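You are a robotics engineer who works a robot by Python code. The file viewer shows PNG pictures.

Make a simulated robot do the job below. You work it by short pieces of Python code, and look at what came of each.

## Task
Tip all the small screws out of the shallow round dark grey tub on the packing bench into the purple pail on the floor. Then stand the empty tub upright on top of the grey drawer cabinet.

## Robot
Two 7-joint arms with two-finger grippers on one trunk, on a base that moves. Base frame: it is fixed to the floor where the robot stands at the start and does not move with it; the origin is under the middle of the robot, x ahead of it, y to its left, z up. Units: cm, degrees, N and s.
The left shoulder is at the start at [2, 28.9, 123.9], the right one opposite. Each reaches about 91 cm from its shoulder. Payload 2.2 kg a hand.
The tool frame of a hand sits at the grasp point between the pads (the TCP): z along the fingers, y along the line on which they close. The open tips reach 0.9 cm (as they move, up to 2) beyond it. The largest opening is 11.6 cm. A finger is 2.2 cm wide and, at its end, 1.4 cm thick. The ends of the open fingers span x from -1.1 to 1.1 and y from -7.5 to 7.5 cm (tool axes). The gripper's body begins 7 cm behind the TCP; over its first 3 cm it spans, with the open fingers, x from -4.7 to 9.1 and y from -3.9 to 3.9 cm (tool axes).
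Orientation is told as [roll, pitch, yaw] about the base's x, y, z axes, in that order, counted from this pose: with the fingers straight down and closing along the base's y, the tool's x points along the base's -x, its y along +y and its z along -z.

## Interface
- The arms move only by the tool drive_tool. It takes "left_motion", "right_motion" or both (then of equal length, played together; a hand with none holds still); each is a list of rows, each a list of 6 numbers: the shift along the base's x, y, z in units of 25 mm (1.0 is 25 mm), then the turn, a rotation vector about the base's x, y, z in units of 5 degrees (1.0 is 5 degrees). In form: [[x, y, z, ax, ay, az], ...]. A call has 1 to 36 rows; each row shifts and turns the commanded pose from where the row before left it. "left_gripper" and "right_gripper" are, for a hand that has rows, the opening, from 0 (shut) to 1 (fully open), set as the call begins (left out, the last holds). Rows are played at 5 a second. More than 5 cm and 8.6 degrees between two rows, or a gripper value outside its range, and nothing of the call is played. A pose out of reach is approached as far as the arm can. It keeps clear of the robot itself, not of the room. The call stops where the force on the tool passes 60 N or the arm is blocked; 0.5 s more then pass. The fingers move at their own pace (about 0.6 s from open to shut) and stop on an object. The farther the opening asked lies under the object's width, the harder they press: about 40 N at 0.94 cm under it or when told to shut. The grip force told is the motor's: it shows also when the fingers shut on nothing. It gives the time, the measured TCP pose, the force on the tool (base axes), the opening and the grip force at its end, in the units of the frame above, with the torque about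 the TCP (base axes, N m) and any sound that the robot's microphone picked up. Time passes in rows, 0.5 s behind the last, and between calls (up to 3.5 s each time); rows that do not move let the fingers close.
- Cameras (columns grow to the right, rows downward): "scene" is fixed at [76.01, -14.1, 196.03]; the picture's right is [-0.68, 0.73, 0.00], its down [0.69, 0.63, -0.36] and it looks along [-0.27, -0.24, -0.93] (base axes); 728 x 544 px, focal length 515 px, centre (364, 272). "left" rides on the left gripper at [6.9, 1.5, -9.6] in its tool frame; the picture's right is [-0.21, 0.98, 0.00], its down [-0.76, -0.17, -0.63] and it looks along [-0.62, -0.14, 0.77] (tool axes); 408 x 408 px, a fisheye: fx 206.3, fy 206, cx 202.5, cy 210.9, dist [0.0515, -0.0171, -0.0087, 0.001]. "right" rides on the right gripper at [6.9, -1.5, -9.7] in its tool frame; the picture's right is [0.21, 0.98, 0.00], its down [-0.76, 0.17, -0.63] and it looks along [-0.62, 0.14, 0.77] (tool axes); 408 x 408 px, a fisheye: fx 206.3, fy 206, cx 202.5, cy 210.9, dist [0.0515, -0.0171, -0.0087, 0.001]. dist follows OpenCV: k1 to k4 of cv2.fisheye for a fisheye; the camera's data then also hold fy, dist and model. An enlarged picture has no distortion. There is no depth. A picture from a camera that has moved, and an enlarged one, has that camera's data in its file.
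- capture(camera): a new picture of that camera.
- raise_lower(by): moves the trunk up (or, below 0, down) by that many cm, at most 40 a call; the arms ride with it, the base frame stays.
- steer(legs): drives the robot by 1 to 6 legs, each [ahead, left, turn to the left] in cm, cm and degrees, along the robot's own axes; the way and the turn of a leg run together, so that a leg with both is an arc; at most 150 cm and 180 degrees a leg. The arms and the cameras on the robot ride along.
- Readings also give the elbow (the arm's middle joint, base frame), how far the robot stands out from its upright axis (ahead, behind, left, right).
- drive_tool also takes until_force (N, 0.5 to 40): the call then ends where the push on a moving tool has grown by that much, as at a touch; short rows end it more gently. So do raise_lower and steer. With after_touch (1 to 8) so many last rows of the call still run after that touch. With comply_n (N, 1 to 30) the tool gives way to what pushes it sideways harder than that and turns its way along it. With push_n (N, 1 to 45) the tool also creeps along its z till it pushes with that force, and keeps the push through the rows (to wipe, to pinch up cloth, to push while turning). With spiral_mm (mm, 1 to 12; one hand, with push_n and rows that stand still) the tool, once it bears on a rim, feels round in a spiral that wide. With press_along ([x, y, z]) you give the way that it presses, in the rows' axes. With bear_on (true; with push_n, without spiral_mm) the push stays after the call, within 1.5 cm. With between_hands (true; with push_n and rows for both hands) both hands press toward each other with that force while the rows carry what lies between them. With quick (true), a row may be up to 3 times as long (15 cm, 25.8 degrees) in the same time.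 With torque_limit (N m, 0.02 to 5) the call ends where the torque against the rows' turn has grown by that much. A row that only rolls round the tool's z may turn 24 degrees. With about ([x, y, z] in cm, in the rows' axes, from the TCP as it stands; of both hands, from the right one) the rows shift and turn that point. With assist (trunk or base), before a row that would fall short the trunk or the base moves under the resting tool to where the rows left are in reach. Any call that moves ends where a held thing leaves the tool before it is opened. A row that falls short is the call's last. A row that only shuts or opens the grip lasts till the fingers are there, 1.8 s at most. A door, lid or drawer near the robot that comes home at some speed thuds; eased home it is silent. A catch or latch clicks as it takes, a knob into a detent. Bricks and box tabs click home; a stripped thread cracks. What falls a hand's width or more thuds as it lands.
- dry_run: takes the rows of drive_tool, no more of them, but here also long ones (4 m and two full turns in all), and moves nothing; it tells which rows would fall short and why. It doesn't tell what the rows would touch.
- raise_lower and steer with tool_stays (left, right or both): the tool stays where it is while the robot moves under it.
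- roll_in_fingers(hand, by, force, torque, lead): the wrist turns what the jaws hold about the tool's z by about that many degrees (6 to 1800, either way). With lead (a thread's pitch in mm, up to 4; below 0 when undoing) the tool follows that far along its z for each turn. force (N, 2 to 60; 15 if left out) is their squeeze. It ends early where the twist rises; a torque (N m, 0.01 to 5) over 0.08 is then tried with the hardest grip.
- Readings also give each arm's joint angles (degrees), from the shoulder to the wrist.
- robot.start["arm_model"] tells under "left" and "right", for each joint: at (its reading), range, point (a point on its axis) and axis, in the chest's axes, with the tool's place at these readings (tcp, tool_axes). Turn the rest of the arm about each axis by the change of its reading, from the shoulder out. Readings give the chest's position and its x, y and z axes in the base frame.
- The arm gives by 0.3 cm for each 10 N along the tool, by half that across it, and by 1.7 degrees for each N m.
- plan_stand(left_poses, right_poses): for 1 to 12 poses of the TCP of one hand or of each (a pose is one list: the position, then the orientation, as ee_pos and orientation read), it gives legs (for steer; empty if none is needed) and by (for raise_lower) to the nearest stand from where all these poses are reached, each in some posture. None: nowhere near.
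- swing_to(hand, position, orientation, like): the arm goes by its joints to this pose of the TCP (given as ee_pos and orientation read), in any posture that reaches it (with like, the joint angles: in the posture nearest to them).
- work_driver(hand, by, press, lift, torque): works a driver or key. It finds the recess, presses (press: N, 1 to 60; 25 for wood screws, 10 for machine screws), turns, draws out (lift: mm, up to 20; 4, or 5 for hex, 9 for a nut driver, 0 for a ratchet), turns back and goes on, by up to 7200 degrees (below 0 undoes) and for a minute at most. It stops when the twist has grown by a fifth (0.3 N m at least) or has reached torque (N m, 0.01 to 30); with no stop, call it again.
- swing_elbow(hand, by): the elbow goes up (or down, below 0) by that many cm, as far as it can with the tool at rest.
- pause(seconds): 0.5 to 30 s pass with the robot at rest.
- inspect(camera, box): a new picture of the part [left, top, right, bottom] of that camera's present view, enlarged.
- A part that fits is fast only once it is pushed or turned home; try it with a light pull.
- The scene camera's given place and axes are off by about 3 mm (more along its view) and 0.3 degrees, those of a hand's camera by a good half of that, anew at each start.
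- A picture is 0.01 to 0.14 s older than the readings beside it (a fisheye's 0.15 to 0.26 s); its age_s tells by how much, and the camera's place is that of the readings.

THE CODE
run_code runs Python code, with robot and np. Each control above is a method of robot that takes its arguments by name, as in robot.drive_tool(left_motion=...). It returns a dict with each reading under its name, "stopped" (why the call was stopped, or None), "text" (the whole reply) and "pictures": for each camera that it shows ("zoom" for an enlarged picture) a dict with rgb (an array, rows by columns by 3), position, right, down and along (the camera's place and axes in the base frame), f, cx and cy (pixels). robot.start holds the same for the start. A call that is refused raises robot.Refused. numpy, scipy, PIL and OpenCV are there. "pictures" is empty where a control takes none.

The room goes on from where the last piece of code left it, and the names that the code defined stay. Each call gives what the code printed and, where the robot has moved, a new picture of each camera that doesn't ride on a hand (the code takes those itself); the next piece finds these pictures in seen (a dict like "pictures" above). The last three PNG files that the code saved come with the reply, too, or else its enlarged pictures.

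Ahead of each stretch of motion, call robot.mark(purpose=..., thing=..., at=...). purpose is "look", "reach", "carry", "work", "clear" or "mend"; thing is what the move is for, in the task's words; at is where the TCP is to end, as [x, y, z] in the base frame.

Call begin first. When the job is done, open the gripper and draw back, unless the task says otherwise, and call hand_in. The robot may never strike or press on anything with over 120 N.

Request:
begin()

```text
The code runs in /workdir/runs/start0.
time_s: 0.0
left_ee_pos: [47.3, 2.02, 120.39]
left_orientation: [0.0, 0.0, 0.0]
left_wrist_force: [-0.8, 0.0, 0.3]
left_moment: [0.03, 0.0, -0.05]
left_opening: 11.46
left_grasp_force: 0.0
left_joint angles: [147.6, -5.6, 38.5, 87.3, -17.5, -64.4, 43.7]
left_elbow: [23.37, 23.63, 153.33]
right_ee_pos: [35.23, -41.41, 119.1]
right_orientation: [0.2, 0.1, -0.1]
right_wrist_force: [-0.8, -0.1, -1.3]
right_moment: [0.02, -0.03, -0.01]
right_opening: 11.43
right_grasp_force: 0.1
right_joint angles: [170.1, -5.8, -26.3, 123.8, 12.4, -50.3, -33.2]
right_elbow: [10.98, -26.79, 159.29]
trunk travel left (down, up): [-38.2, 10.8]
robot x, y, heading: [-0.05, -0.06, 0.2]
stands out: [52.9, 29.8, 34.9, 49.0]
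chest position: [0.32, -0.12, 123.72]
chest axes: [[1.0, 0.0, -0.0033], [0.0, 1.0, 0.0016], [0.0033, -0.0016, 1.0]]
at 0 s; pictures: scene
```

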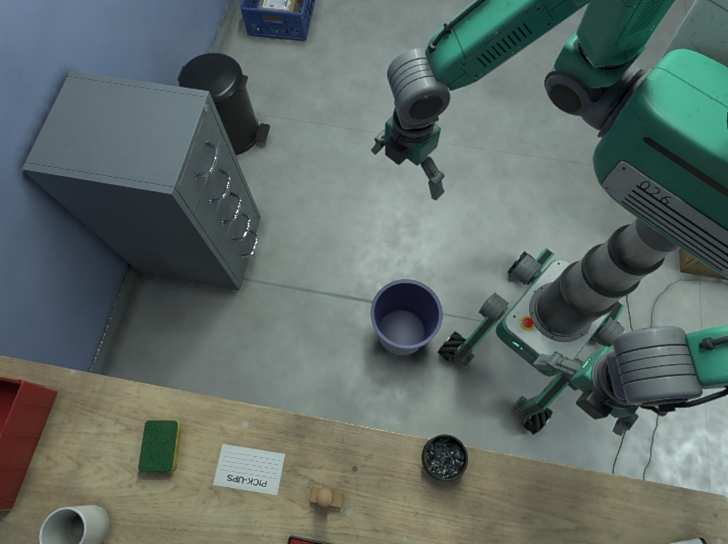

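```python
from PIL import Image
import json
print(robot.start.keys())
print(robot.start['arm_model'])
s=robot.start['pictures']['scene']
print({k:v for k,v in s.items() if k!='rgb'})
def save(p,name,scale=1):
    im=Image.fromarray(np.asarray(p['rgb']).astype(np.uint8))
    if scale!=1: im=im.resize((int(im.width*scale),int(im.height*scale)),Image.LANCZOS)
    im.save(name)
L=robot.capture(camera='left'); R=robot.capture(camera='right')
print(L['text'])
pl=L['pictures']['left']; pr=R['pictures']['right']
print({k:v for k,v in pl.items() if k!='rgb'})
save(s,'s.png',2);save(pl,'l.png',2);save(pr,'r.png',2)
```

```text
dict_keys(['stopped', 'text', 'time_s', 'left_ee_pos', 'left_orientation', 'left_wrist_force', 'left_moment', 'left_opening', 'left_grasp_force', 'left_joint angles', 'left_elbow', 'right_ee_pos', 'right_orientation', 'right_wrist_force', 'right_moment', 'right_opening', 'right_grasp_force', 'right_joint angles', 'right_elbow', 'trunk travel left (down, up)', 'robot x, y, heading', 'stands out', 'chest position', 'chest axes', 'pictures', 'arm_model'])
{'left': {'at': [147.58, -5.55, 38.49, 87.26, -17.46, -64.43, 43.7], 'range': [[-66.0, 170.0], [-23.0, 147.0], [-147.0, 147.0], [2.0, 144.0], [-164.0, 164.0], [-115.0, 115.0], [-172.0, 172.0]], 'point': [[1.6, 21.76, 0.07], [1.6, 29.05, 0.06], [7.39, 28.01, 9.26], [22.89, 23.64, 29.25], [31.49, 16.73, 27.37], [46.45, 2.47, 17.62], [46.48, 2.46, 12.12]], 'axis': [[0.0, -1.0, 0.0016], [-0.8459, 0.0008, 0.5334], [-0.5309, 0.0954, -0.8421], [0.5668, 0.7787, -0.2691], [-0.6547, 0.624, 0.4266], [-0.6907, -0.7231, -0.0023], [-0.0056, 0.0021, 1.0]], 'slides': [False, False, False, False, False, False, False], 'tcp': [46.57, 2.42, -3.14], 'tool_axes': [[-1.0, -0.0002, -0.0056], [-0.0002, 1.0, -0.0021], [0.0056, -0.0021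, -1.0]]}, 'right': {'at': [170.09, -5.8, -26.26, 123.83, 12.45, -50.3, -33.23], 'range': [[-66.0, 170.0], [-23.0, 147.0], [-147.0, 147.0], [2.0, 144.0], [-164.0, 164.0], [-115.0, 115.0], [-172.0, 172.0]], 'point': [[1.6, -21.37, 0.14], [1.6, -28.66, 0.15], [3.43, -27.54, 10.86], [10.5, -26.31, 35.51], [19.44, -31.36, 31.05], [34.22, -41.02, 16.55], [34.25, -41.03, 11.05]], 'axis': [[0.0, -1.0, 0.0016], [0.9856, -0.0003, -0.1688], [0.1679, 0.1026, 0.9804], [0.4209, 0.8919, -0.1654], [0.647, -0.423, -0.6345], [-0.548, -0.8365, -0.0012], [0.0054, -0.0021, -1.0]], 'slides': [False, False, False, False, False, False, False], 'tcp': [34.33, -41.06, -4.21], 'tool_axes': [[-1.0, 0.0, -0.0054], [0.0, 1.0, -0.0021], [0.0054, -0.0021, -1.0]]}}
{'position': array([ 76.01, -14.1 , 196.03]), 'right': array([-0.6785,  0.7346,  0.    ]), 'down': array([ 0.6851,  0.6328, -0.3609]), 'along': array([-0.2652, -0.2449, -0.9326]), 'f': 515.1, 'cx': 364.0, 'cy': 272.0, 'age_s': 0.063}
taken
{'position': array([ 40.42,   3.29, 130.04]), 'right': array([ 2.149e-01,  9.766e-01, -8.000e-04]), 'down': array([ 0.7568, -0.166 ,  0.6322]), 'along': array([ 0.6173, -0.1365, -0.7748]), 'f': 206.3, 'cx': 202.5, 'cy': 210.9, 'fy': 206.0, 'dist': array([ 0.0515, -0.0171, -0.0087,  0.001 ]), 'model': 'fisheye', 'age_s': 0.227}
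at 0 s; pictures: s.png, l.png, r.png
```

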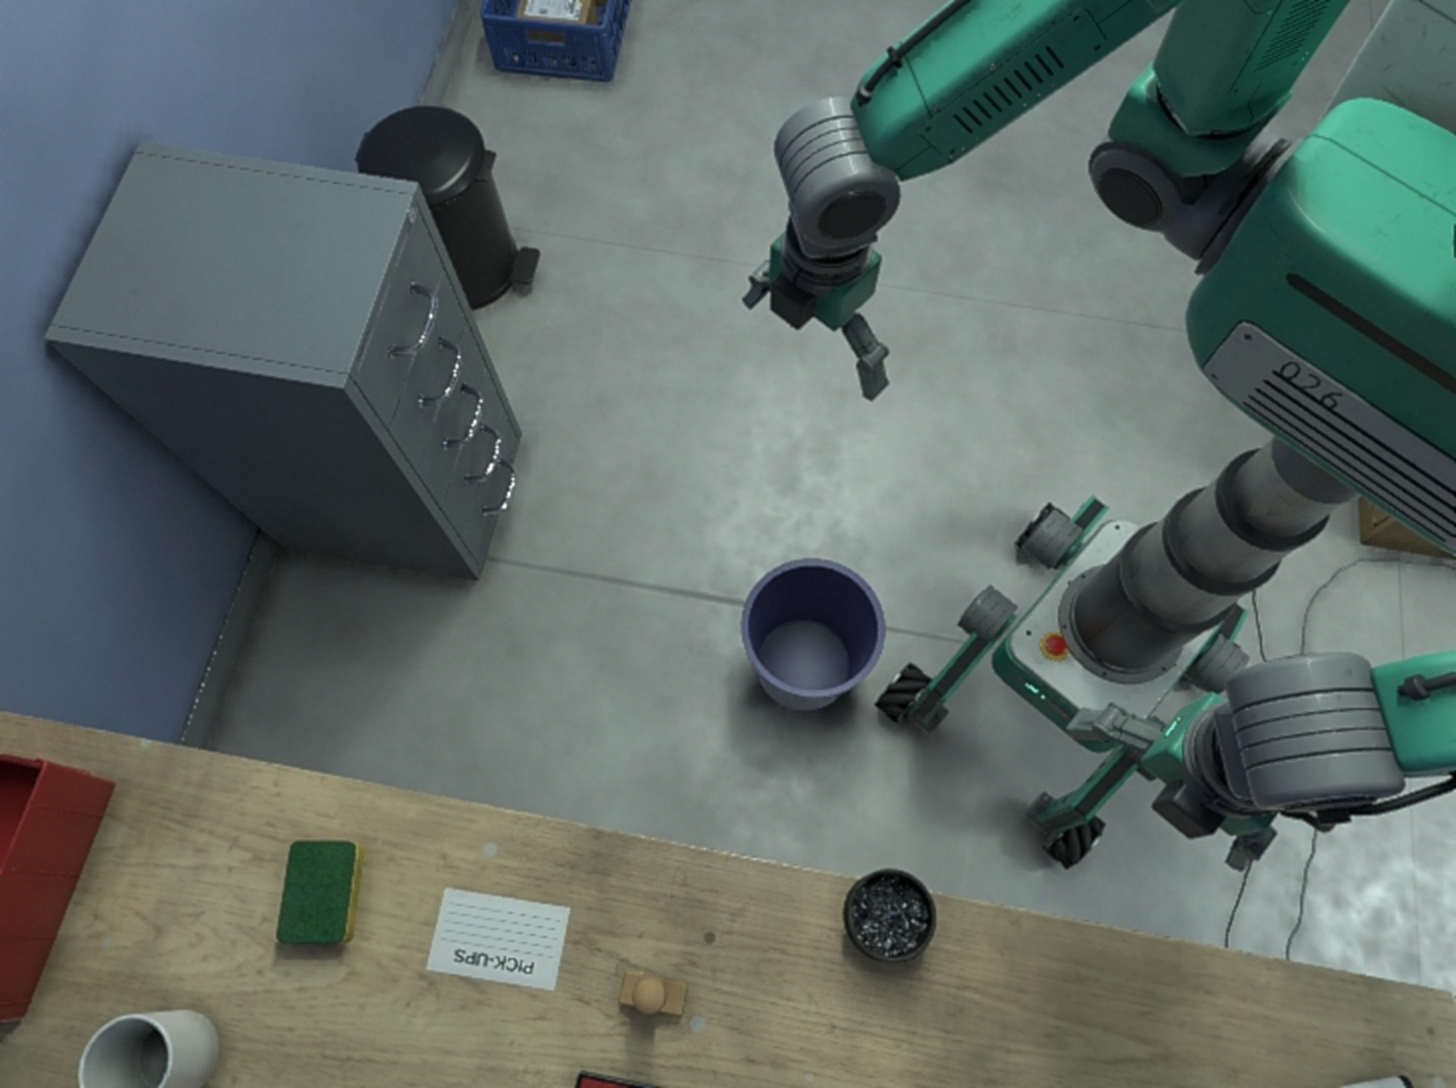

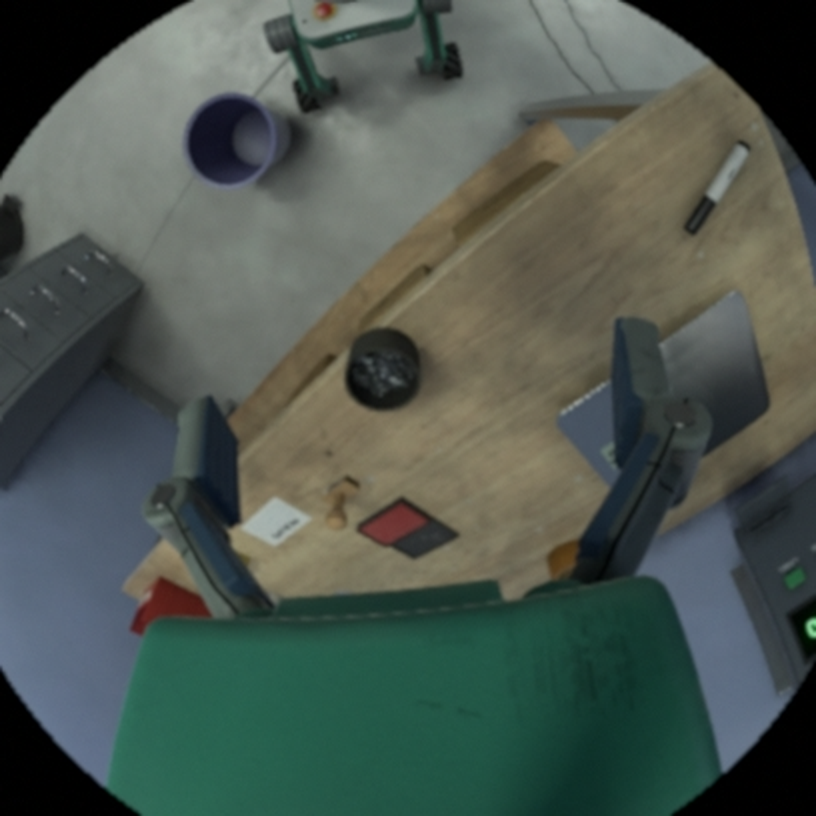

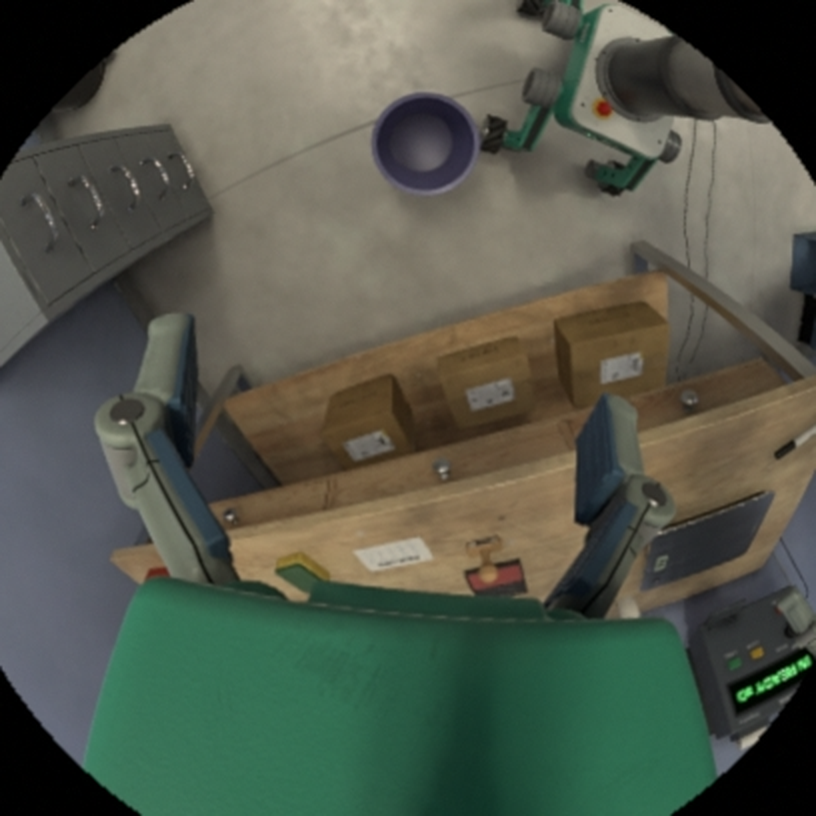

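```python
import cv2
def ray(p,u,v):
    if p.get('model')=='fisheye':
        K=np.array([[p['f'],0,p['cx']],[0,p['fy'],p['cy']],[0,0,1]])
        x,y=cv2.fisheye.undistortPoints(np.array([[[u,v]]],float),K,np.array(p['dist']).reshape(4,1))[0,0]
    else:
        x=(u-p['cx'])/p['f']; y=(v-p['cy'])/p.get('fy',p['f'])
    d=x*np.array(p['right'])+y*np.array(p['down'])+np.array(p['along'])
    return np.array(p['position'],float), d/np.linalg.norm(d)
def proj(p,X):
    X=np.atleast_2d(np.array(X,float))-np.array(p['position'])
    c=np.stack([X@np.array(p['right']),X@np.array(p['down']),X@np.array(p['along'])],1)
    if p.get('model')=='fisheye':
        r=np.hypot(c[:,0],c[:,1]); th=np.arctan2(r,c[:,2]); k=p['dist']
        td=th*(1+k[0]*th**2+k[1]*th**4+k[2]*th**6+k[3]*th**8)
        return np.stack([p['cx']+p['f']*td*c[:,0]/r,p['cy']+p['fy']*td*c[:,1]/r],1)
    return np.stack([p['cx']+p['f']*c[:,0]/c[:,2],p['cy']+p.get('fy',p['f'])*c[:,1]/c[:,2]],1)
def onz(p,u,v,z):
    o,d=ray(p,u,v); return o+d*(z-o[2])/d[2]
def tri(obs):
    A=np.zeros((3,3));b=np.zeros(3)
    rs=[ray(*o) for o in obs]
    for o,d in rs:
        M=np.eye(3)-np.outer(d,d);A+=M;b+=M@o
    X=np.linalg.solve(A,b)
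    return X,[np.linalg.norm(np.cross(X-o,d)) for o,d in rs]
def zoom(cam,box,name=None,scale=1):
    z=robot.inspect(camera=cam,box=box)['pictures']['zoom']
    if name: save(z,name,scale)
    return z
zs=zoom('scene',[405,418,485,498],'a.png')
zl=zoom('left',[157,150,227,220],'b.png')
print({k:v for k,v in zs.items() if k!='rgb'},zs['rgb'].shape)
print({k:v for k,v in zl.items() if k!='rgb'},zl['rgb'].shape)
print(tri([(s,445,458),(pl,190.5,188.5)]))
print(tri([(s,407,314),(pl,115,70),(pr,213,72)]))
```

```text
{'position': array([ 76.01, -14.1 , 196.03]), 'right': array([-0.6785,  0.7346,  0.    ]), 'down': array([ 0.6851,  0.6328, -0.3609]), 'along': array([-0.2652, -0.2449, -0.9326]), 'f': 3502.8, 'cx': -186.8, 'cy': -992.8, 'age_s': 0.063} (544, 728, 3)
{'position': array([ 40.42,   3.29, 130.04]), 'right': array([ 2.149e-01,  9.766e-01, -8.000e-04]), 'down': array([ 0.7568, -0.166 ,  0.6322]), 'along': array([ 0.6173, -0.1365, -0.7748]), 'f': 1157.5, 'cx': 265.9, 'cy': 355.7, 'age_s': 0.227} (408, 408, 3)
(array([63.82627281, -4.49430079, 92.26152843]), [np.float64(0.07617541258229155), np.float64(0.07617541258228928)])
(array([ 29.10386208, -37.53835114,  25.45307068]), [np.float64(0.24960110675919617), np.float64(0.15881933952795113), np.float64(0.20399168172726356)])
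at 0 s; pictures: a.png, b.png
```

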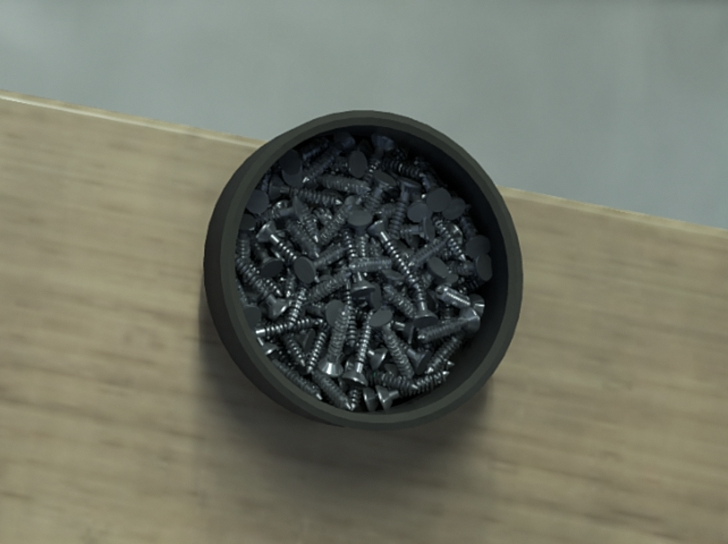

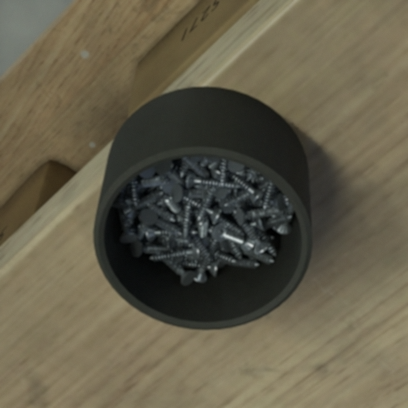

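```python
from scipy.optimize import least_squares
from PIL import ImageDraw
def circ(c,r,n=90):
    t=np.linspace(0,2*np.pi,n); return np.stack([c[0]+r*np.cos(t),c[1]+r*np.sin(t),np.full(n,c[2])],1)
def fitcirc(obs,x0):
    def res(x):
        out=[]
        for p,pts in obs:
            for u,v in pts:
                P=onz(p,u,v,x[2]); out.append(np.hypot(P[0]-x[0],P[1]-x[1])-x[3])
        return out
    r=least_squares(res,x0); return r.x,np.abs(r.fun).max()
def overlay(p,curves,name,scale=1):
    im=Image.fromarray(np.asarray(p['rgb']).astype(np.uint8)); im=im.resize((int(im.width*scale),int(im.height*scale)),Image.LANCZOS)
    d=ImageDraw.Draw(im)
    for c in curves:
        for u,v in proj(p,c)*scale: d.ellipse([u-.7,v-.7,u+.7,v+.7],fill=(255,0,0))
    im.save(name)
x,e=fitcirc([(zs,[(362,110),(523,272),(370,427),(217,265),(480,168),(255,153)]),(zl,[(94,240),(204,329),(312,238),(200,147),(280,299),(125,300)])],[64,-4.5,92,4.6])
print(x,e)
tub=x
overlay(zs,[circ(x[:3],x[3]),circ([x[0],x[1],x[2]-6],x[3])],'a.png',1.5)
overlay(zl,[circ(x[:3],x[3]),circ([x[0],x[1],x[2]-6],x[3])],'b.png',2.5)
print('paper',tri([(s,445/2,888/2),(pl,275/2,497/2)]),tri([(s,570/2,906/2),(pl,275/2,497/2),(pr,423/2,538/2)]),tri([(s,555/2,989/2),(pl,311/2,518/2),(pr,433/2,560/2)]))
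zc=zoom('scene',[10,50,290,300],'c.png')
```

```text
[63.77996461 -4.4531706  93.19540329  4.15770401] 0.13774589238240953
paper (array([ 94.10282656, -37.98024122,  78.19468743]), [np.float64(2.7659086062208367), np.float64(2.7659086062207994)]) (array([ 84.11785006, -27.69120918,  88.61361086]), [np.float64(0.1228200354109645), np.float64(0.09838432591619178), np.float64(0.03472227186536467)]) (array([ 90.43314862, -23.80879744,  88.56341155]), [np.float64(0.362144690791838), np.float64(0.06302831532595464), np.float64(0.398335598884492)])
at 0 s; pictures: a.png, b.png, c.png
```

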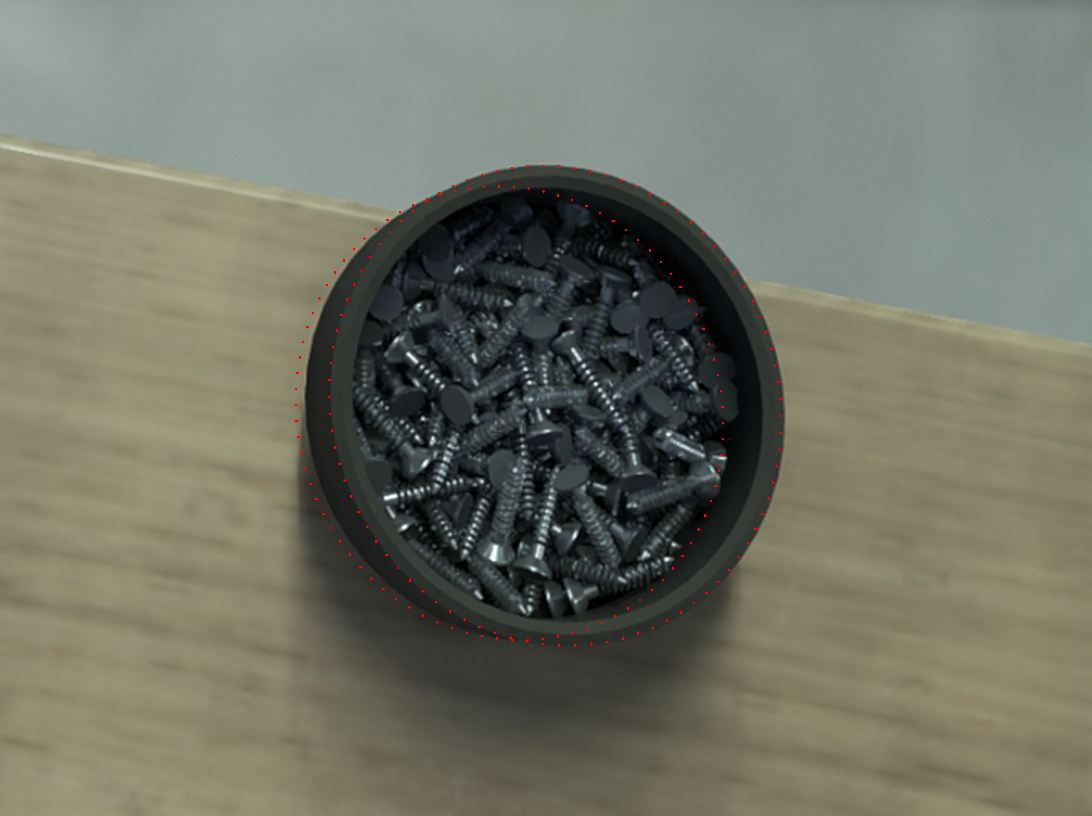

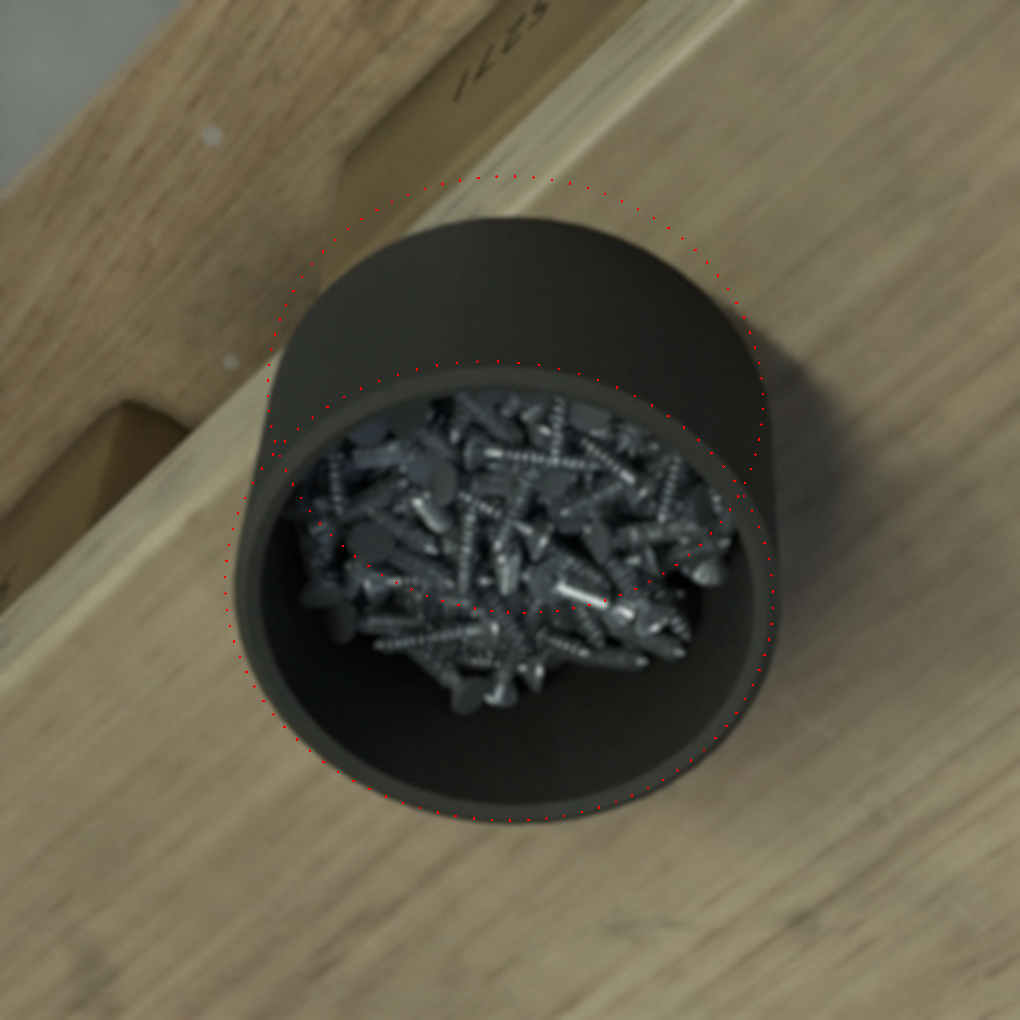

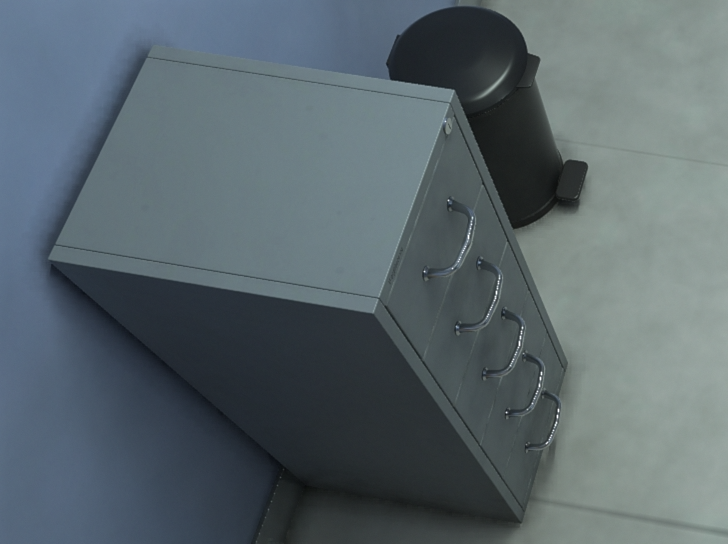

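```python
def vert(p,bot,top,z0=0):
    B=onz(p,*bot,z0); o,d=ray(p,*top)
    t=((B[:2]-o[:2])@d[:2])/(d[:2]@d[:2]); return B,o+t*d
print(vert(zc,(521,522),(375,313)))
print(vert(zc,(568,366),(454,90)))
print('tri',tri([(zc,375,313),(pr,49/2,320/2)]), tri([(zc,521,522),(pr,213/2,212/2),(pl,143/2,284/2)]))
for z in (92,94,96):
    print(z,[onz(zc,u,v,z).round(1) for u,v in [(375,313),(454,90),(153,46),(48,259)]])
print('bench edge',[onz(s,u/2,v/2,88.5).round(1) for u,v in [(0,711),(600,828),(1455,992)]], onz(zs,0,93,88.5),onz(zs,727,230,88.5))
print('bench ends',onz(pl,715/2,65/2,88.5),onz(pr,112/2,555/2,88.5))
zp=zoom('scene',[360,268,480,368],'a.png')
zpr=zoom('right',[175,35,265,115],'b.png',2)
zpl=zoom('left',[80,30,170,110],'c.png',2)
```

```text
(array([ 59.97237575, -97.19100708,   0.        ]), array([ 60.2173139 , -97.23753518,  77.22341602]))
(array([  31.95390421, -114.39917496,    0.        ]), array([  32.14616691, -114.48318683,   78.49398392]))
tri (array([ 60.15793225, -97.39077345,  77.23813347]), [np.float64(0.14330515006736846), np.float64(0.14330515006735595)]) (array([ 59.86087809, -97.05682492,   1.62580344]), [np.float64(0.5593208961284878), np.float64(0.47363628977139616), np.float64(0.39836623389394227)])
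92 [array([ 62.2, -86.9,  92. ]), array([  37.2, -102.9,   92. ]), array([  56.9, -133.7,   92. ]), array([  81.8, -118. ,   92. ])]
94 [array([ 62.4, -85.5,  94. ]), array([  37.9, -101.2,   94. ]), array([  57.3, -131.4,   94. ]), array([  81.7, -116. ,   94. ])]
96 [array([ 62.7, -84.1,  96. ]), array([ 38.7, -99.5,  96. ]), array([  57.6, -129.1,   96. ]), array([  81.6, -114. ,   96. ])]
bench edge [array([111.3, -85.9,  88.5]), array([ 76.8, -30.9,  88.5]), array([32. , 40.1, 88.5])] [ 66.8456794  -15.08514054  88.5       ] [55.38524192  2.92925073 88.5       ]
bench ends [33.95642589 37.37801279 88.5       ] [112.53325246 -92.76538436  88.5       ]
at 0 s; pictures: a.png, b.png, c.png
```

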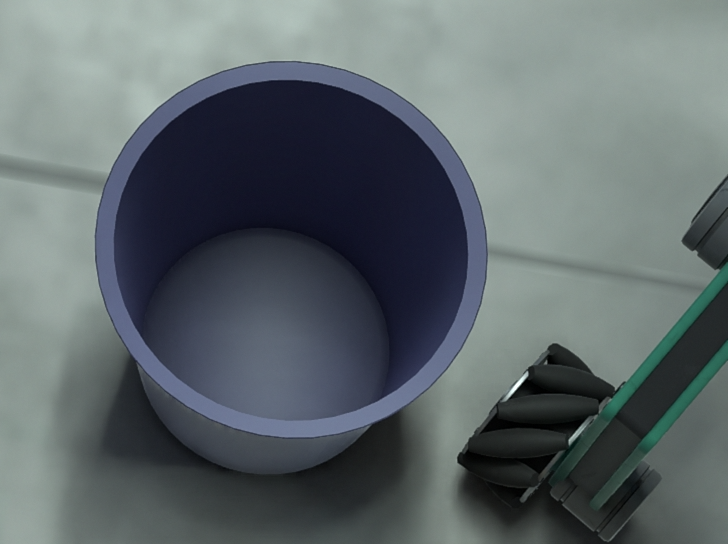

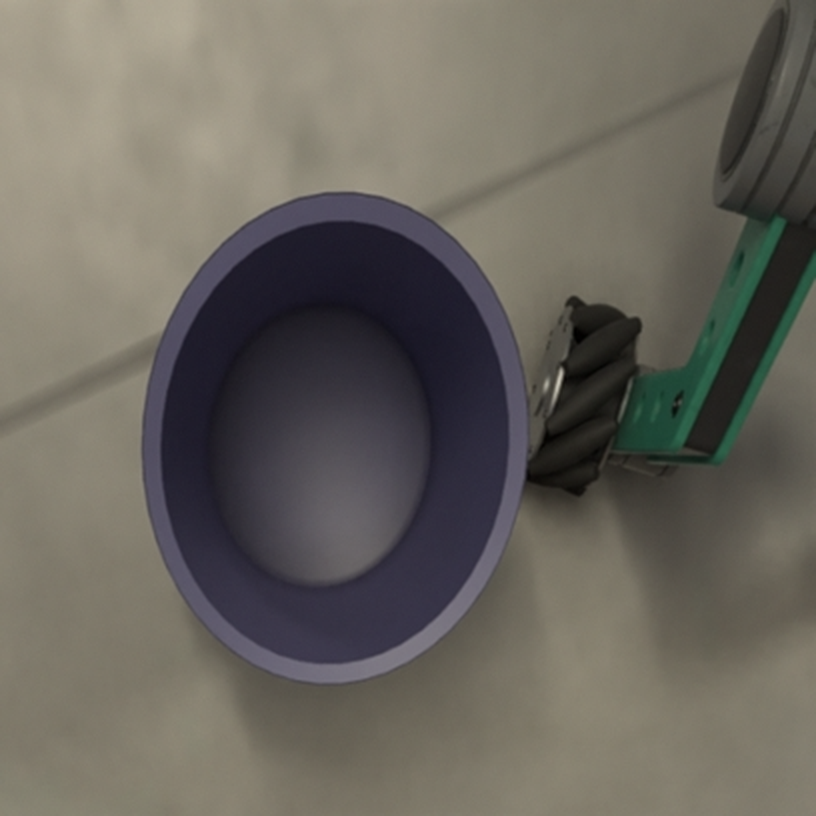

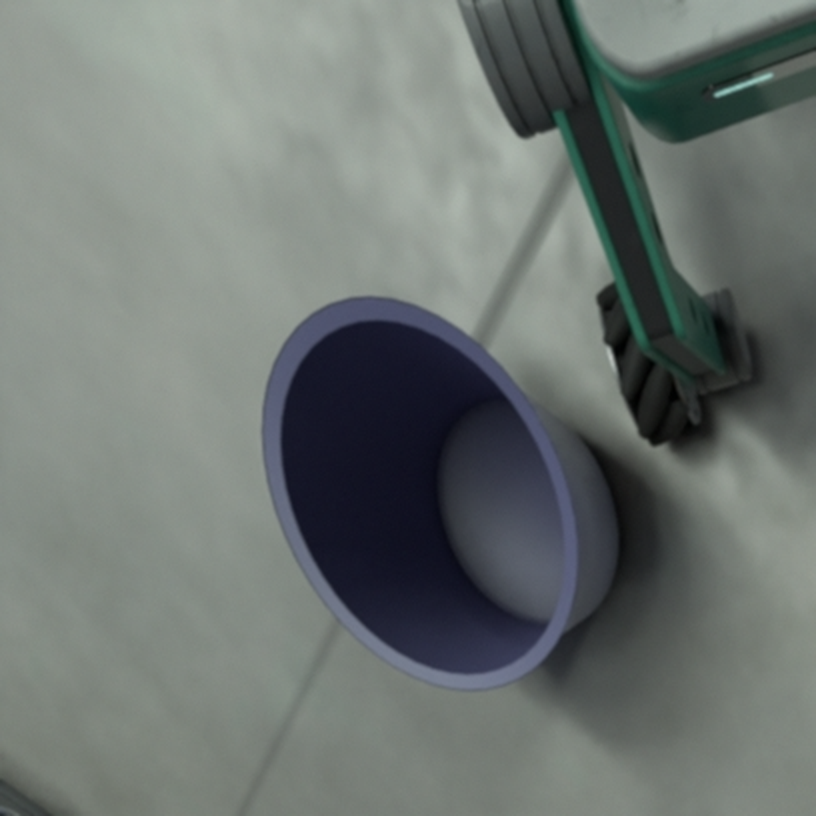

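```python
h=lambda pts:[(u/2,v/2) for u,v in pts]
pail,e=fitcirc([(zp,[(287,61),(95,245),(487,252),(295,438)]),(zpr,h([(342,192),(142,450),(329,686),(527,430)])),(zpl,h([(370,296),(262,430),(470,690),(578,555)]))],[29,-37,25,12])
print(pail,e)
print('inner',fitcirc([(zp,[(287,80),(114,245),(468,252),(294,421)]),(zpr,h([(342,222),(161,450),(330,663),(509,430)]))],[29,-37,25,12]))
print('cab',[onz(zc,u,v,77.3).round(1) for u,v in [(375,313),(454,90),(153,46),(48,259)]])
print('wheel',[onz(s,u/2,v/2,5).round(1) for u,v in [(880,705),(910,725),(930,730),(1015,545),(1050,505),(1070,865),(1100,830)]])
print('bin',onz(s,490/2,285/2,0),onz(s,535/2,270/2,2),'crate',onz(s,610/2,80/2,0),'box',onz(s,1360/2,545/2,0))
print([m for m in dir(robot) if not m.startswith('_')])
```

```text
[ 29.25369546 -37.67370492  26.83728648  12.31190496] 0.1630840413522101
inner (array([ 29.1897236 , -37.66903325,  26.75201292,  11.10116462]), np.float64(0.10868098715205399))
cab [array([ 60.2, -97.2,  77.3]), array([  31.7, -115.5,   77.3]), array([  54.2, -150.6,   77.3]), array([  82.7, -132.6,   77.3])]
wheel [array([ 26.1, -21.4,   5. ]), array([ 25.2, -14.9,   5. ]), array([ 23.4, -11.5,   5. ]), array([-16.9, -22.2,   5. ]), array([-28.6, -22.3,   5. ]), array([25.4, 21.8,  5. ]), array([16.8, 22.2,  5. ])]
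bin [  10.65089008 -147.68695842    0.        ] [   1.72426863 -141.8494775     2.        ] crate [ -50.2686025  -170.41803895    0.        ] box [-67.03364598  29.2624636    0.        ]
['Refused', 'start']
at 0 s; pictures: none, as the robot has not moved
```

```python
from scipy.spatial.transform import Rotation as Rot, Slerp
AM=robot.start['arm_model']['right']
q0=np.array(AM['at']); lim=np.array(AM['range']); PT=np.array(AM['point']); AX=np.array(AM['axis']); AX/=np.linalg.norm(AX,axis=1)[:,None]
def fk(q):
    R=np.eye(3); t=np.zeros(3); pts=[]
    for i in range(7):
        pts.append(R@PT[i]+t)
        Ri=Rot.from_rotvec(AX[i]*np.radians(q[i]-q0[i])).as_matrix()
        t=R@(PT[i]-Ri@PT[i])+t; R=R@Ri
    return R@np.array(AM['tcp'])+t, R@np.array(AM['tool_axes']).T, np.array(pts)
R0=np.diag([-1.,1,-1])
def o2R(o): return Rot.from_euler('xyz',o,degrees=True).as_matrix()@R0
def R2o(R): return Rot.from_matrix(R@R0.T).as_euler('xyz',degrees=True)
def toolR(head,down):
    hh=np.radians(head);a=np.radians(down); f=np.array([np.cos(hh),np.sin(hh),0]);up=np.array([0,0,1.])
    z=f*np.cos(a)-up*np.sin(a); x=f*np.sin(a)+up*np.cos(a); return np.stack([x,np.cross(z,x),z],1)
def ik(P,R,qi,chest,w=0.002):
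    def res(q):
        p,r,_=fk(q); return np.r_[p+chest-P,Rot.from_matrix(r@R.T).as_rotvec()*30,(q-qi)*w]
    r=least_squares(res,np.clip(qi,lim[:,0]+3.1,lim[:,1]-3.1),bounds=(lim[:,0]+3,lim[:,1]-3),max_nfev=60)
    return r.x,np.linalg.norm(r.fun[:6])
chest=np.array(robot.start['chest position'])
G=np.array([63.8,-4.4,91.1]); RG=toolR(32,25)
print(R2o(RG))
rng=np.random.default_rng(0); sols=[]
for i in range(40):
    q,e=ik(G,RG,rng.uniform(lim[:,0],lim[:,1]),chest)
    if e<.1: sols.append((q,fk(q)[2][3]+chest))
for q,el in sorted(sols,key=lambda a:-a[1][2]): print(q.round(0),el.round(0))
zb=zoom('scene',[560,0,728,330],'a.png')
print(onz(s,670,50,0),onz(s,695,0,0),onz(s,695,0,70))
```

```text
[ 1.27222187e-14  6.50000000e+01 -1.48000000e+02]
[100.   6.  31.  90. -17.  41. 150.] [ 38. -31. 128.]
[ 87.  20.  54.  90. -11.  36. 119.] [ 37. -39. 120.]
[ 81.  23.  63.  90.  -8.  35. 108.] [ 36. -41. 117.]
[ 81.  23.  63.  90.  -8.  35. 107.] [ 36. -41. 117.]
[75. 26. 72. 90. -5. 34. 96.] [ 35. -42. 114.]
[68. 27. 82. 90. -1. 34. 85.] [ 33. -43. 111.]
[66. 27. 84. 90. -0. 34. 81.] [ 33. -43. 110.]
[ 42.  23. 119.  90.  12.  37.  39.] [ 26. -40.  99.]
[ 34.  18. 131.  90.  15.  39.  24.] [ 24. -38.  96.]
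[ 29.  13. 140.  90.  17.  41.  13.] [ 22. -35.  94.]
[ 29.  12. 141.  90.  17.  41.  12.] [ 22. -35.  94.]
[ 27.  10. 144.  90.  17.  42.   8.] [ 21. -33.  93.]
[ 27.  10. 144.  90.  17.  42.   8.] [ 21. -33.  93.]
[-167.06341401  -34.59226725    0.        ] [-204.8074414  -42.368158     0.       ] [-104.5308465   -32.27393232   70.        ]
at 0 s; pictures: a.png
```

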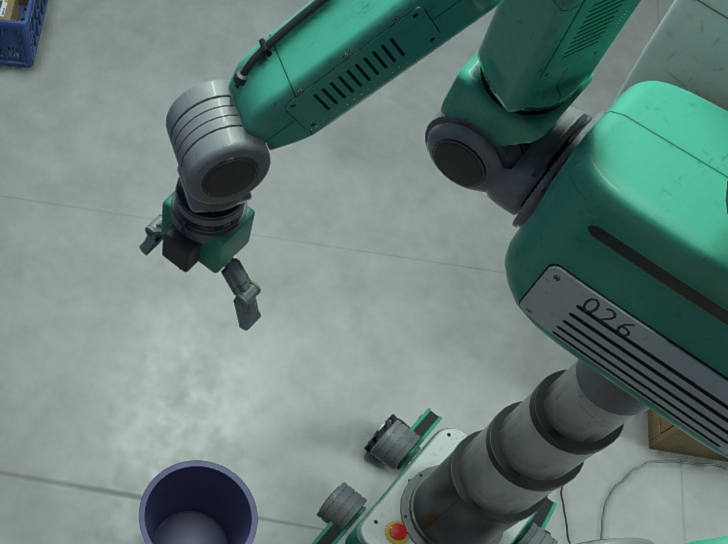

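```python
AL=25
def pourpose(head,th,lip):
    hh=np.radians(head);t=np.radians(th); f=np.array([np.cos(hh),np.sin(hh),0]);up=np.array([0,0,1.])
    ax=f*np.sin(t)+up*np.cos(t); far=f*np.cos(t)-up*np.sin(t)
    return np.array(lip)-2.1*ax-4.15*far, toolR(head,AL+th)
qg=np.array([87,20,54,90,-11,36,119.])
for bx,by in [(-18,0),(-10,0),(-20,-20)]:
  for head in (0,32,60,90):
    ch=chest+[bx,by,-37]; q=qg.copy(); print(bx,by,head)
    for th in (0,20,40,60,80,100,120,140):
        P,R=pourpose(head,th,[29.2,-37.7,32 if th>20 else 42-th/4])
        q,e=ik(P,R,q,ch,w=.004)
        if th in(0,40,80,140): print('   ',th,q.round(0),round(e,1),(fk(q)[2][3]+ch).round(0))
```

```text
-18 0 0
    0 [ 67.  55.  42. 110. -38.  70. 137.] 0.0 [  4. -57.  76.]
    40 [ 85.  43.  28. 104.  11.  35. 122.] 0.0 [ 11. -52.  82.]
    80 [ 94.   1. -14.  80.  24. -32. 154.] 0.0 [ 20. -30.  87.]
    140 [  65.    3.  -19.   18.   11. -112.  169.] 10.0 [ 16. -32.  69.]
-18 0 32
    0 [ 83.  54.  19.  98. -77.  53. 164.] 0.0 [  6. -58.  81.]
    40 [ 93.  32.   5.  96. -47.  22. 162.] 0.0 [ 15. -48.  85.]
    80 [ 96.  14.   5.  81. -35. -30. 168.] 0.0 [ 19. -37.  87.]
    140 [  60.   -3.   -2.   10.  -32. -112.  155.] 6.9 [ 14. -27.  66.]
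-18 0 60
    0 [ 88.  38.  -2.  90. -90.  67. 169.] 5.9 [ 12. -51.  83.]
    40 [ 91.  42.  16.  91. -90.   8. 169.] 2.8 [ 12. -52.  84.]
    80 [ 94.  24.  19.  84. -73. -37. 167.] 0.0 [ 18. -43.  86.]
    140 [  56.   -8.    3.   10.  -59. -104.  145.] 2.1 [ 12. -24.  64.]
-18 0 90
    0 [ 58.  48.  68.  44.  -3. -78.  44.] 0.0 [  6. -54.  72.]
    40 [ 78.  46.  42.  69. -28. -35.  69.] 0.0 [  9. -54.  79.]
    80 [ 96.  -1. -11.  87. -21. -10. 110.] 0.0 [ 20. -29.  88.]
    140 [ 70. -20. -15.  54. -60. -76. 160.] 0.0 [ 15. -17.  72.]
-10 0 0
    0 [ 62.  58.  38. 117. -45.  79. 136.] 0.0 [  9. -59.  75.]
    40 [ 81.  50.  29. 114.   1.  45. 123.] 0.0 [ 16. -56.  80.]
    80 [ 98.   3. -11.  96.  30. -19. 145.] 0.0 [ 28. -31.  89.]
    140 [  63.    4.  -17.   21.    9. -112.  169.] 4.4 [ 23. -32.  68.]
-10 0 32
    0 [ 81.  59.  15. 106. -79.  59. 156.] 0.0 [ 11. -60.  81.]
    40 [ 92.  35.   2. 108. -40.  32. 150.] 0.0 [ 22. -50.  85.]
    80 [ 98.   7.  -5.  98. -23. -13. 163.] 0.0 [ 28. -33.  89.]
    140 [  56.   -5.  -24.   12.  -10. -112.  155.] 1.4 [ 21. -27.  64.]
-10 0 60
    0 [ 86.  35. -11.  93. -90.  78. 169.] 2.3 [ 21. -50.  82.]
    40 [ 93.  32.  -3.  98. -83.  26. 169.] 0.0 [ 23. -48.  86.]
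    80 [ 98.   4.  -7. 100. -54.  -9. 169.] 0.0 [ 28. -32.  89.]
    140 [ 69. -13.  -9.  46. -42. -90. 161.] 0.0 [ 24. -21.  71.]
-10 0 90
    0 [ 76.  12. -37.  77. -90. 103. 169.] 4.7 [ 26. -38.  76.]
    40 [ 88.  10. -24.  89. -90.  49. 169.] 1.9 [ 27. -36.  83.]
    80 [ 93. -15. -25. 102. -67.  12. 169.] 0.0 [ 27. -21.  86.]
    140 [ 73. -20.  -9.  67. -64. -76. 169.] 2.2 [ 24. -17.  74.]
-20 -20 0
    0 [ 63.  27.  50. 107. -19.  87. 128.] 0.0 [ 11. -63.  70.]
    40 [ 70.  27.  54. 100.  28.  56. 108.] 0.0 [ 13. -63.  74.]
    80 [69. 23. 71. 74. 91. 68. 52.] 0.0 [ 14. -60.  74.]
    140 [ 65.  -4.  28.  17. 161. 112.  13.] 11.6 [ 14. -45.  69.]
-20 -20 32
    0 [ 69.  41.  44. 106. -48.  51. 131.] 0.0 [  8. -71.  75.]
    40 [ 88.  16.  22.  99.   5.  27. 124.] 0.0 [ 17. -57.  83.]
    80 [ 94. -20.  -7.  74.   9. -35. 158.] 0.0 [ 16. -37.  86.]
    140 [  64.  -20.  -25.   15.   -0. -112.  166.] 11.2 [ 12. -38.  69.]
-20 -20 60
    0 [ 82.  36.  27.  93. -90.  42. 169.] 0.4 [ 12. -69.  80.]
    40 [ 91.  11.  12.  91. -58.  14. 166.] 0.0 [ 18. -55.  85.]
    80 [ 93.  -7.  13.  76. -44. -36. 168.] 0.0 [ 18. -44.  86.]
    140 [  59.  -20.   27.   13.  -75. -112.  156.] 8.0 [  9. -35.  67.]
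-20 -20 90
    0 [ 60.  42.  72.  67.  -8. -50.  54.] 0.0 [  7. -71.  72.]
    40 [ 84.  24.  32.  76. -20. -19.  85.] 0.0 [ 15. -62.  81.]
    80 [ 95. -20.  -4.  78. -22. -23. 130.] 0.0 [ 16. -37.  87.]
    140 [  48.  -20.   79.   15. -157. -110.  141.] 2.5 [  6. -33.  64.]
at 0 s; pictures: none, as the robot has not moved
```

```python
def rows_from(poses,P0,Rs):
    rows=[];P=np.array(P0,float);R=Rs
    for p,r in poses:
        rows.append(np.r_[(np.array(p)-P)/2.5,np.degrees(Rot.from_matrix(r@R.T).as_rotvec())/5].tolist()); P=np.array(p);R=r
    return rows
def ease(n,a=.25):
    t=(np.arange(n)+.5)/n; v=np.minimum(1,np.minimum(t,1-t)/a); return np.cumsum(v)/v.sum()
def line(P0,Ra,P1,Rb,n,a=.25):
    sl=Slerp([0,1],Rot.from_matrix([Ra,Rb]))
    return [(np.array(P0)+(np.array(P1)-np.array(P0))*u,sl(min(u,1)).as_matrix()) for u in ease(n,a)]
def mx(rows):
    r=np.array(rows); return np.linalg.norm(r[:,:3],axis=1).max()*2.5,np.linalg.norm(r[:,3:],axis=1).max()*5
HD=22
RG=toolR(HD,25)
PRE=G-RG[:,2]*11
st=robot.start
rows=rows_from(line(st['right_ee_pos'],o2R(st['right_orientation']),PRE,RG,26),st['right_ee_pos'],o2R(st['right_orientation']))
print(mx(rows),PRE)
d=robot.dry_run(right_motion=rows); print(d)
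qp,e=ik(PRE,RG,np.array([95,20,45,100,-10,36,120.]),chest); print(qp,e)
for u in np.linspace(0,1,11):
    p,r,pts=fk(q0+(qp-q0)*u); print((p+chest).round(1),r[:,2].round(2),(pts[3]+chest).round(0))
```

```text
(np.float64(2.3037445427251106), np.float64(8.254350744702531)) [54.55654658 -8.1345976  95.74880088]
{'stopped': None, 'text': 'right hand would fall short: row 22, 23, 24, 25 (row 22: joint 5 at its end (1 is at the shoulder); short by 1.1 cm and 4.0 degrees; another posture of the arm reaches the last pose; with assist the robot looks for a place from which the rows are in reach)', 'right hand would fall short': 'row 22, 23, 24, 25 (row 22: joint 5 at its end (1 is at the shoulder); short by 1.1 cm and 4.0 degrees; another posture of the arm reaches the last pose; with assist the robot looks for a place from which the rows are in reach)', 'pictures': {}}
[ 96.76723937  23.59086587  47.44306693 116.11854643  -2.54626174
  61.72196096 121.80672875] 0.00041457262464010303
[ 34.6 -41.2 119.5] [ 0.01 -0.   -1.  ] [ 11. -26. 159.]
[ 38.9 -39.2 114.3] [ 0.04 -0.04 -1.  ] [ 15. -28. 158.]
[ 42.4 -36.  109. ] [ 0.1  -0.03 -0.99] [ 20. -29. 156.]
[ 45.2 -31.7 104.1] [ 0.18  0.03 -0.98] [ 24. -31. 153.]
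[ 47.2 -26.8  99.9] [ 0.26  0.12 -0.96] [ 27. -32. 150.]
[ 48.6 -21.6  96.7] [ 0.34  0.22 -0.91] [ 30. -34. 147.]
[ 49.7 -16.5  94.8] [ 0.43  0.32 -0.84] [ 33. -35. 143.]
[ 50.7 -12.3  93.9] [ 0.53  0.4  -0.75] [ 34. -37. 139.]
[51.8 -9.2 94.1] [ 0.63  0.44 -0.64] [ 36. -38. 134.]
[53.1 -7.8 94.8] [ 0.74  0.42 -0.53] [ 36. -40. 130.]
[54.6 -8.1 95.7] [ 0.84  0.34 -0.42] [ 36. -41. 126.]
at 0 s; pictures: scene
```

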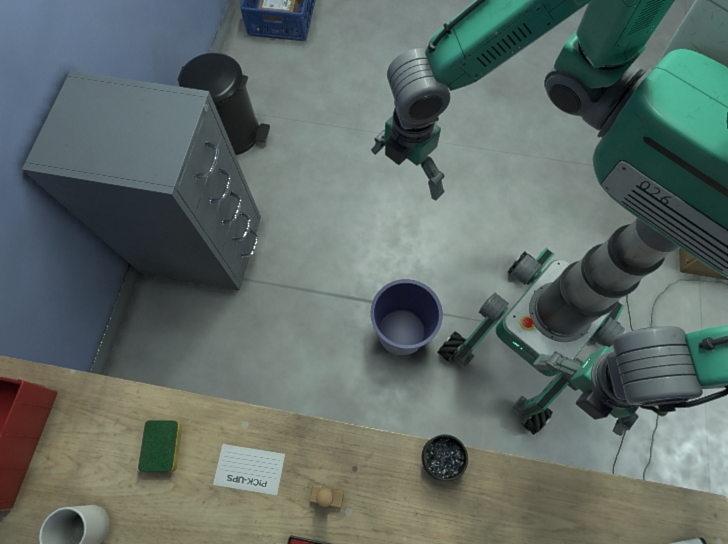

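```python
qp,e=ik(PRE,RG,np.array([88,30,58,116,0,60,110.]),chest); print(qp.round(0),e)
robot.mark(purpose='reach',thing='shallow round dark grey tub',at=G.tolist())
r=robot.swing_to(hand='right',position=PRE.tolist(),orientation=R2o(RG).tolist(),like=qp.tolist())
print(r['text'])
p1=robot.capture(camera='right')['pictures']['right']
overlay(p1,[circ(tub[:3],tub[3]),circ([tub[0],tub[1],88.5],tub[3])],'a.png',2.5)
pl1=robot.capture(camera='left')['pictures']['left']; save(pl1,'b.png',2)
```

```text
[ 88.  30.  58. 116.  -3.  61. 110.] 3.956632279099894e-05
time_s: 3.6
left_ee_pos: [47.31, 2.03, 120.35]
left_orientation: [0.0, 0.0, 0.0]
left_wrist_force: [0.1, -0.4, 0.6]
left_moment: [0.0, 0.0, 0.01]
left_opening: 11.46
left_grasp_force: 0.2
left_joint angles: [147.8, -5.5, 38.5, 87.4, -17.4, -64.5, 43.8]
left_elbow: [23.41, 23.59, 153.21]
right_ee_pos: [54.64, -8.26, 95.56]
right_orientation: [0.2, 65.0, -157.8]
right_wrist_force: [-0.6, -0.7, -0.5]
right_moment: [0.05, -0.01, 0.05]
right_opening: 11.43
right_grasp_force: 0.0
right_joint angles: [87.8, 29.8, 58.8, 116.9, -2.7, 62.1, 109.0]
right_elbow: [34.92, -44.45, 121.0]
trunk travel left (down, up): [-38.2, 10.8]
robot x, y, heading: [-0.05, -0.06, 0.2]
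stands out: [58.6, 29.8, 34.9, 52.5]
chest position: [0.62, -0.31, 123.68]
chest axes: [[1.0, 0.0, -0.0042], [0.0, 1.0, 0.0015], [0.0042, -0.0015, 1.0]]
at 4 s; pictures: scene, a.png, b.png
```

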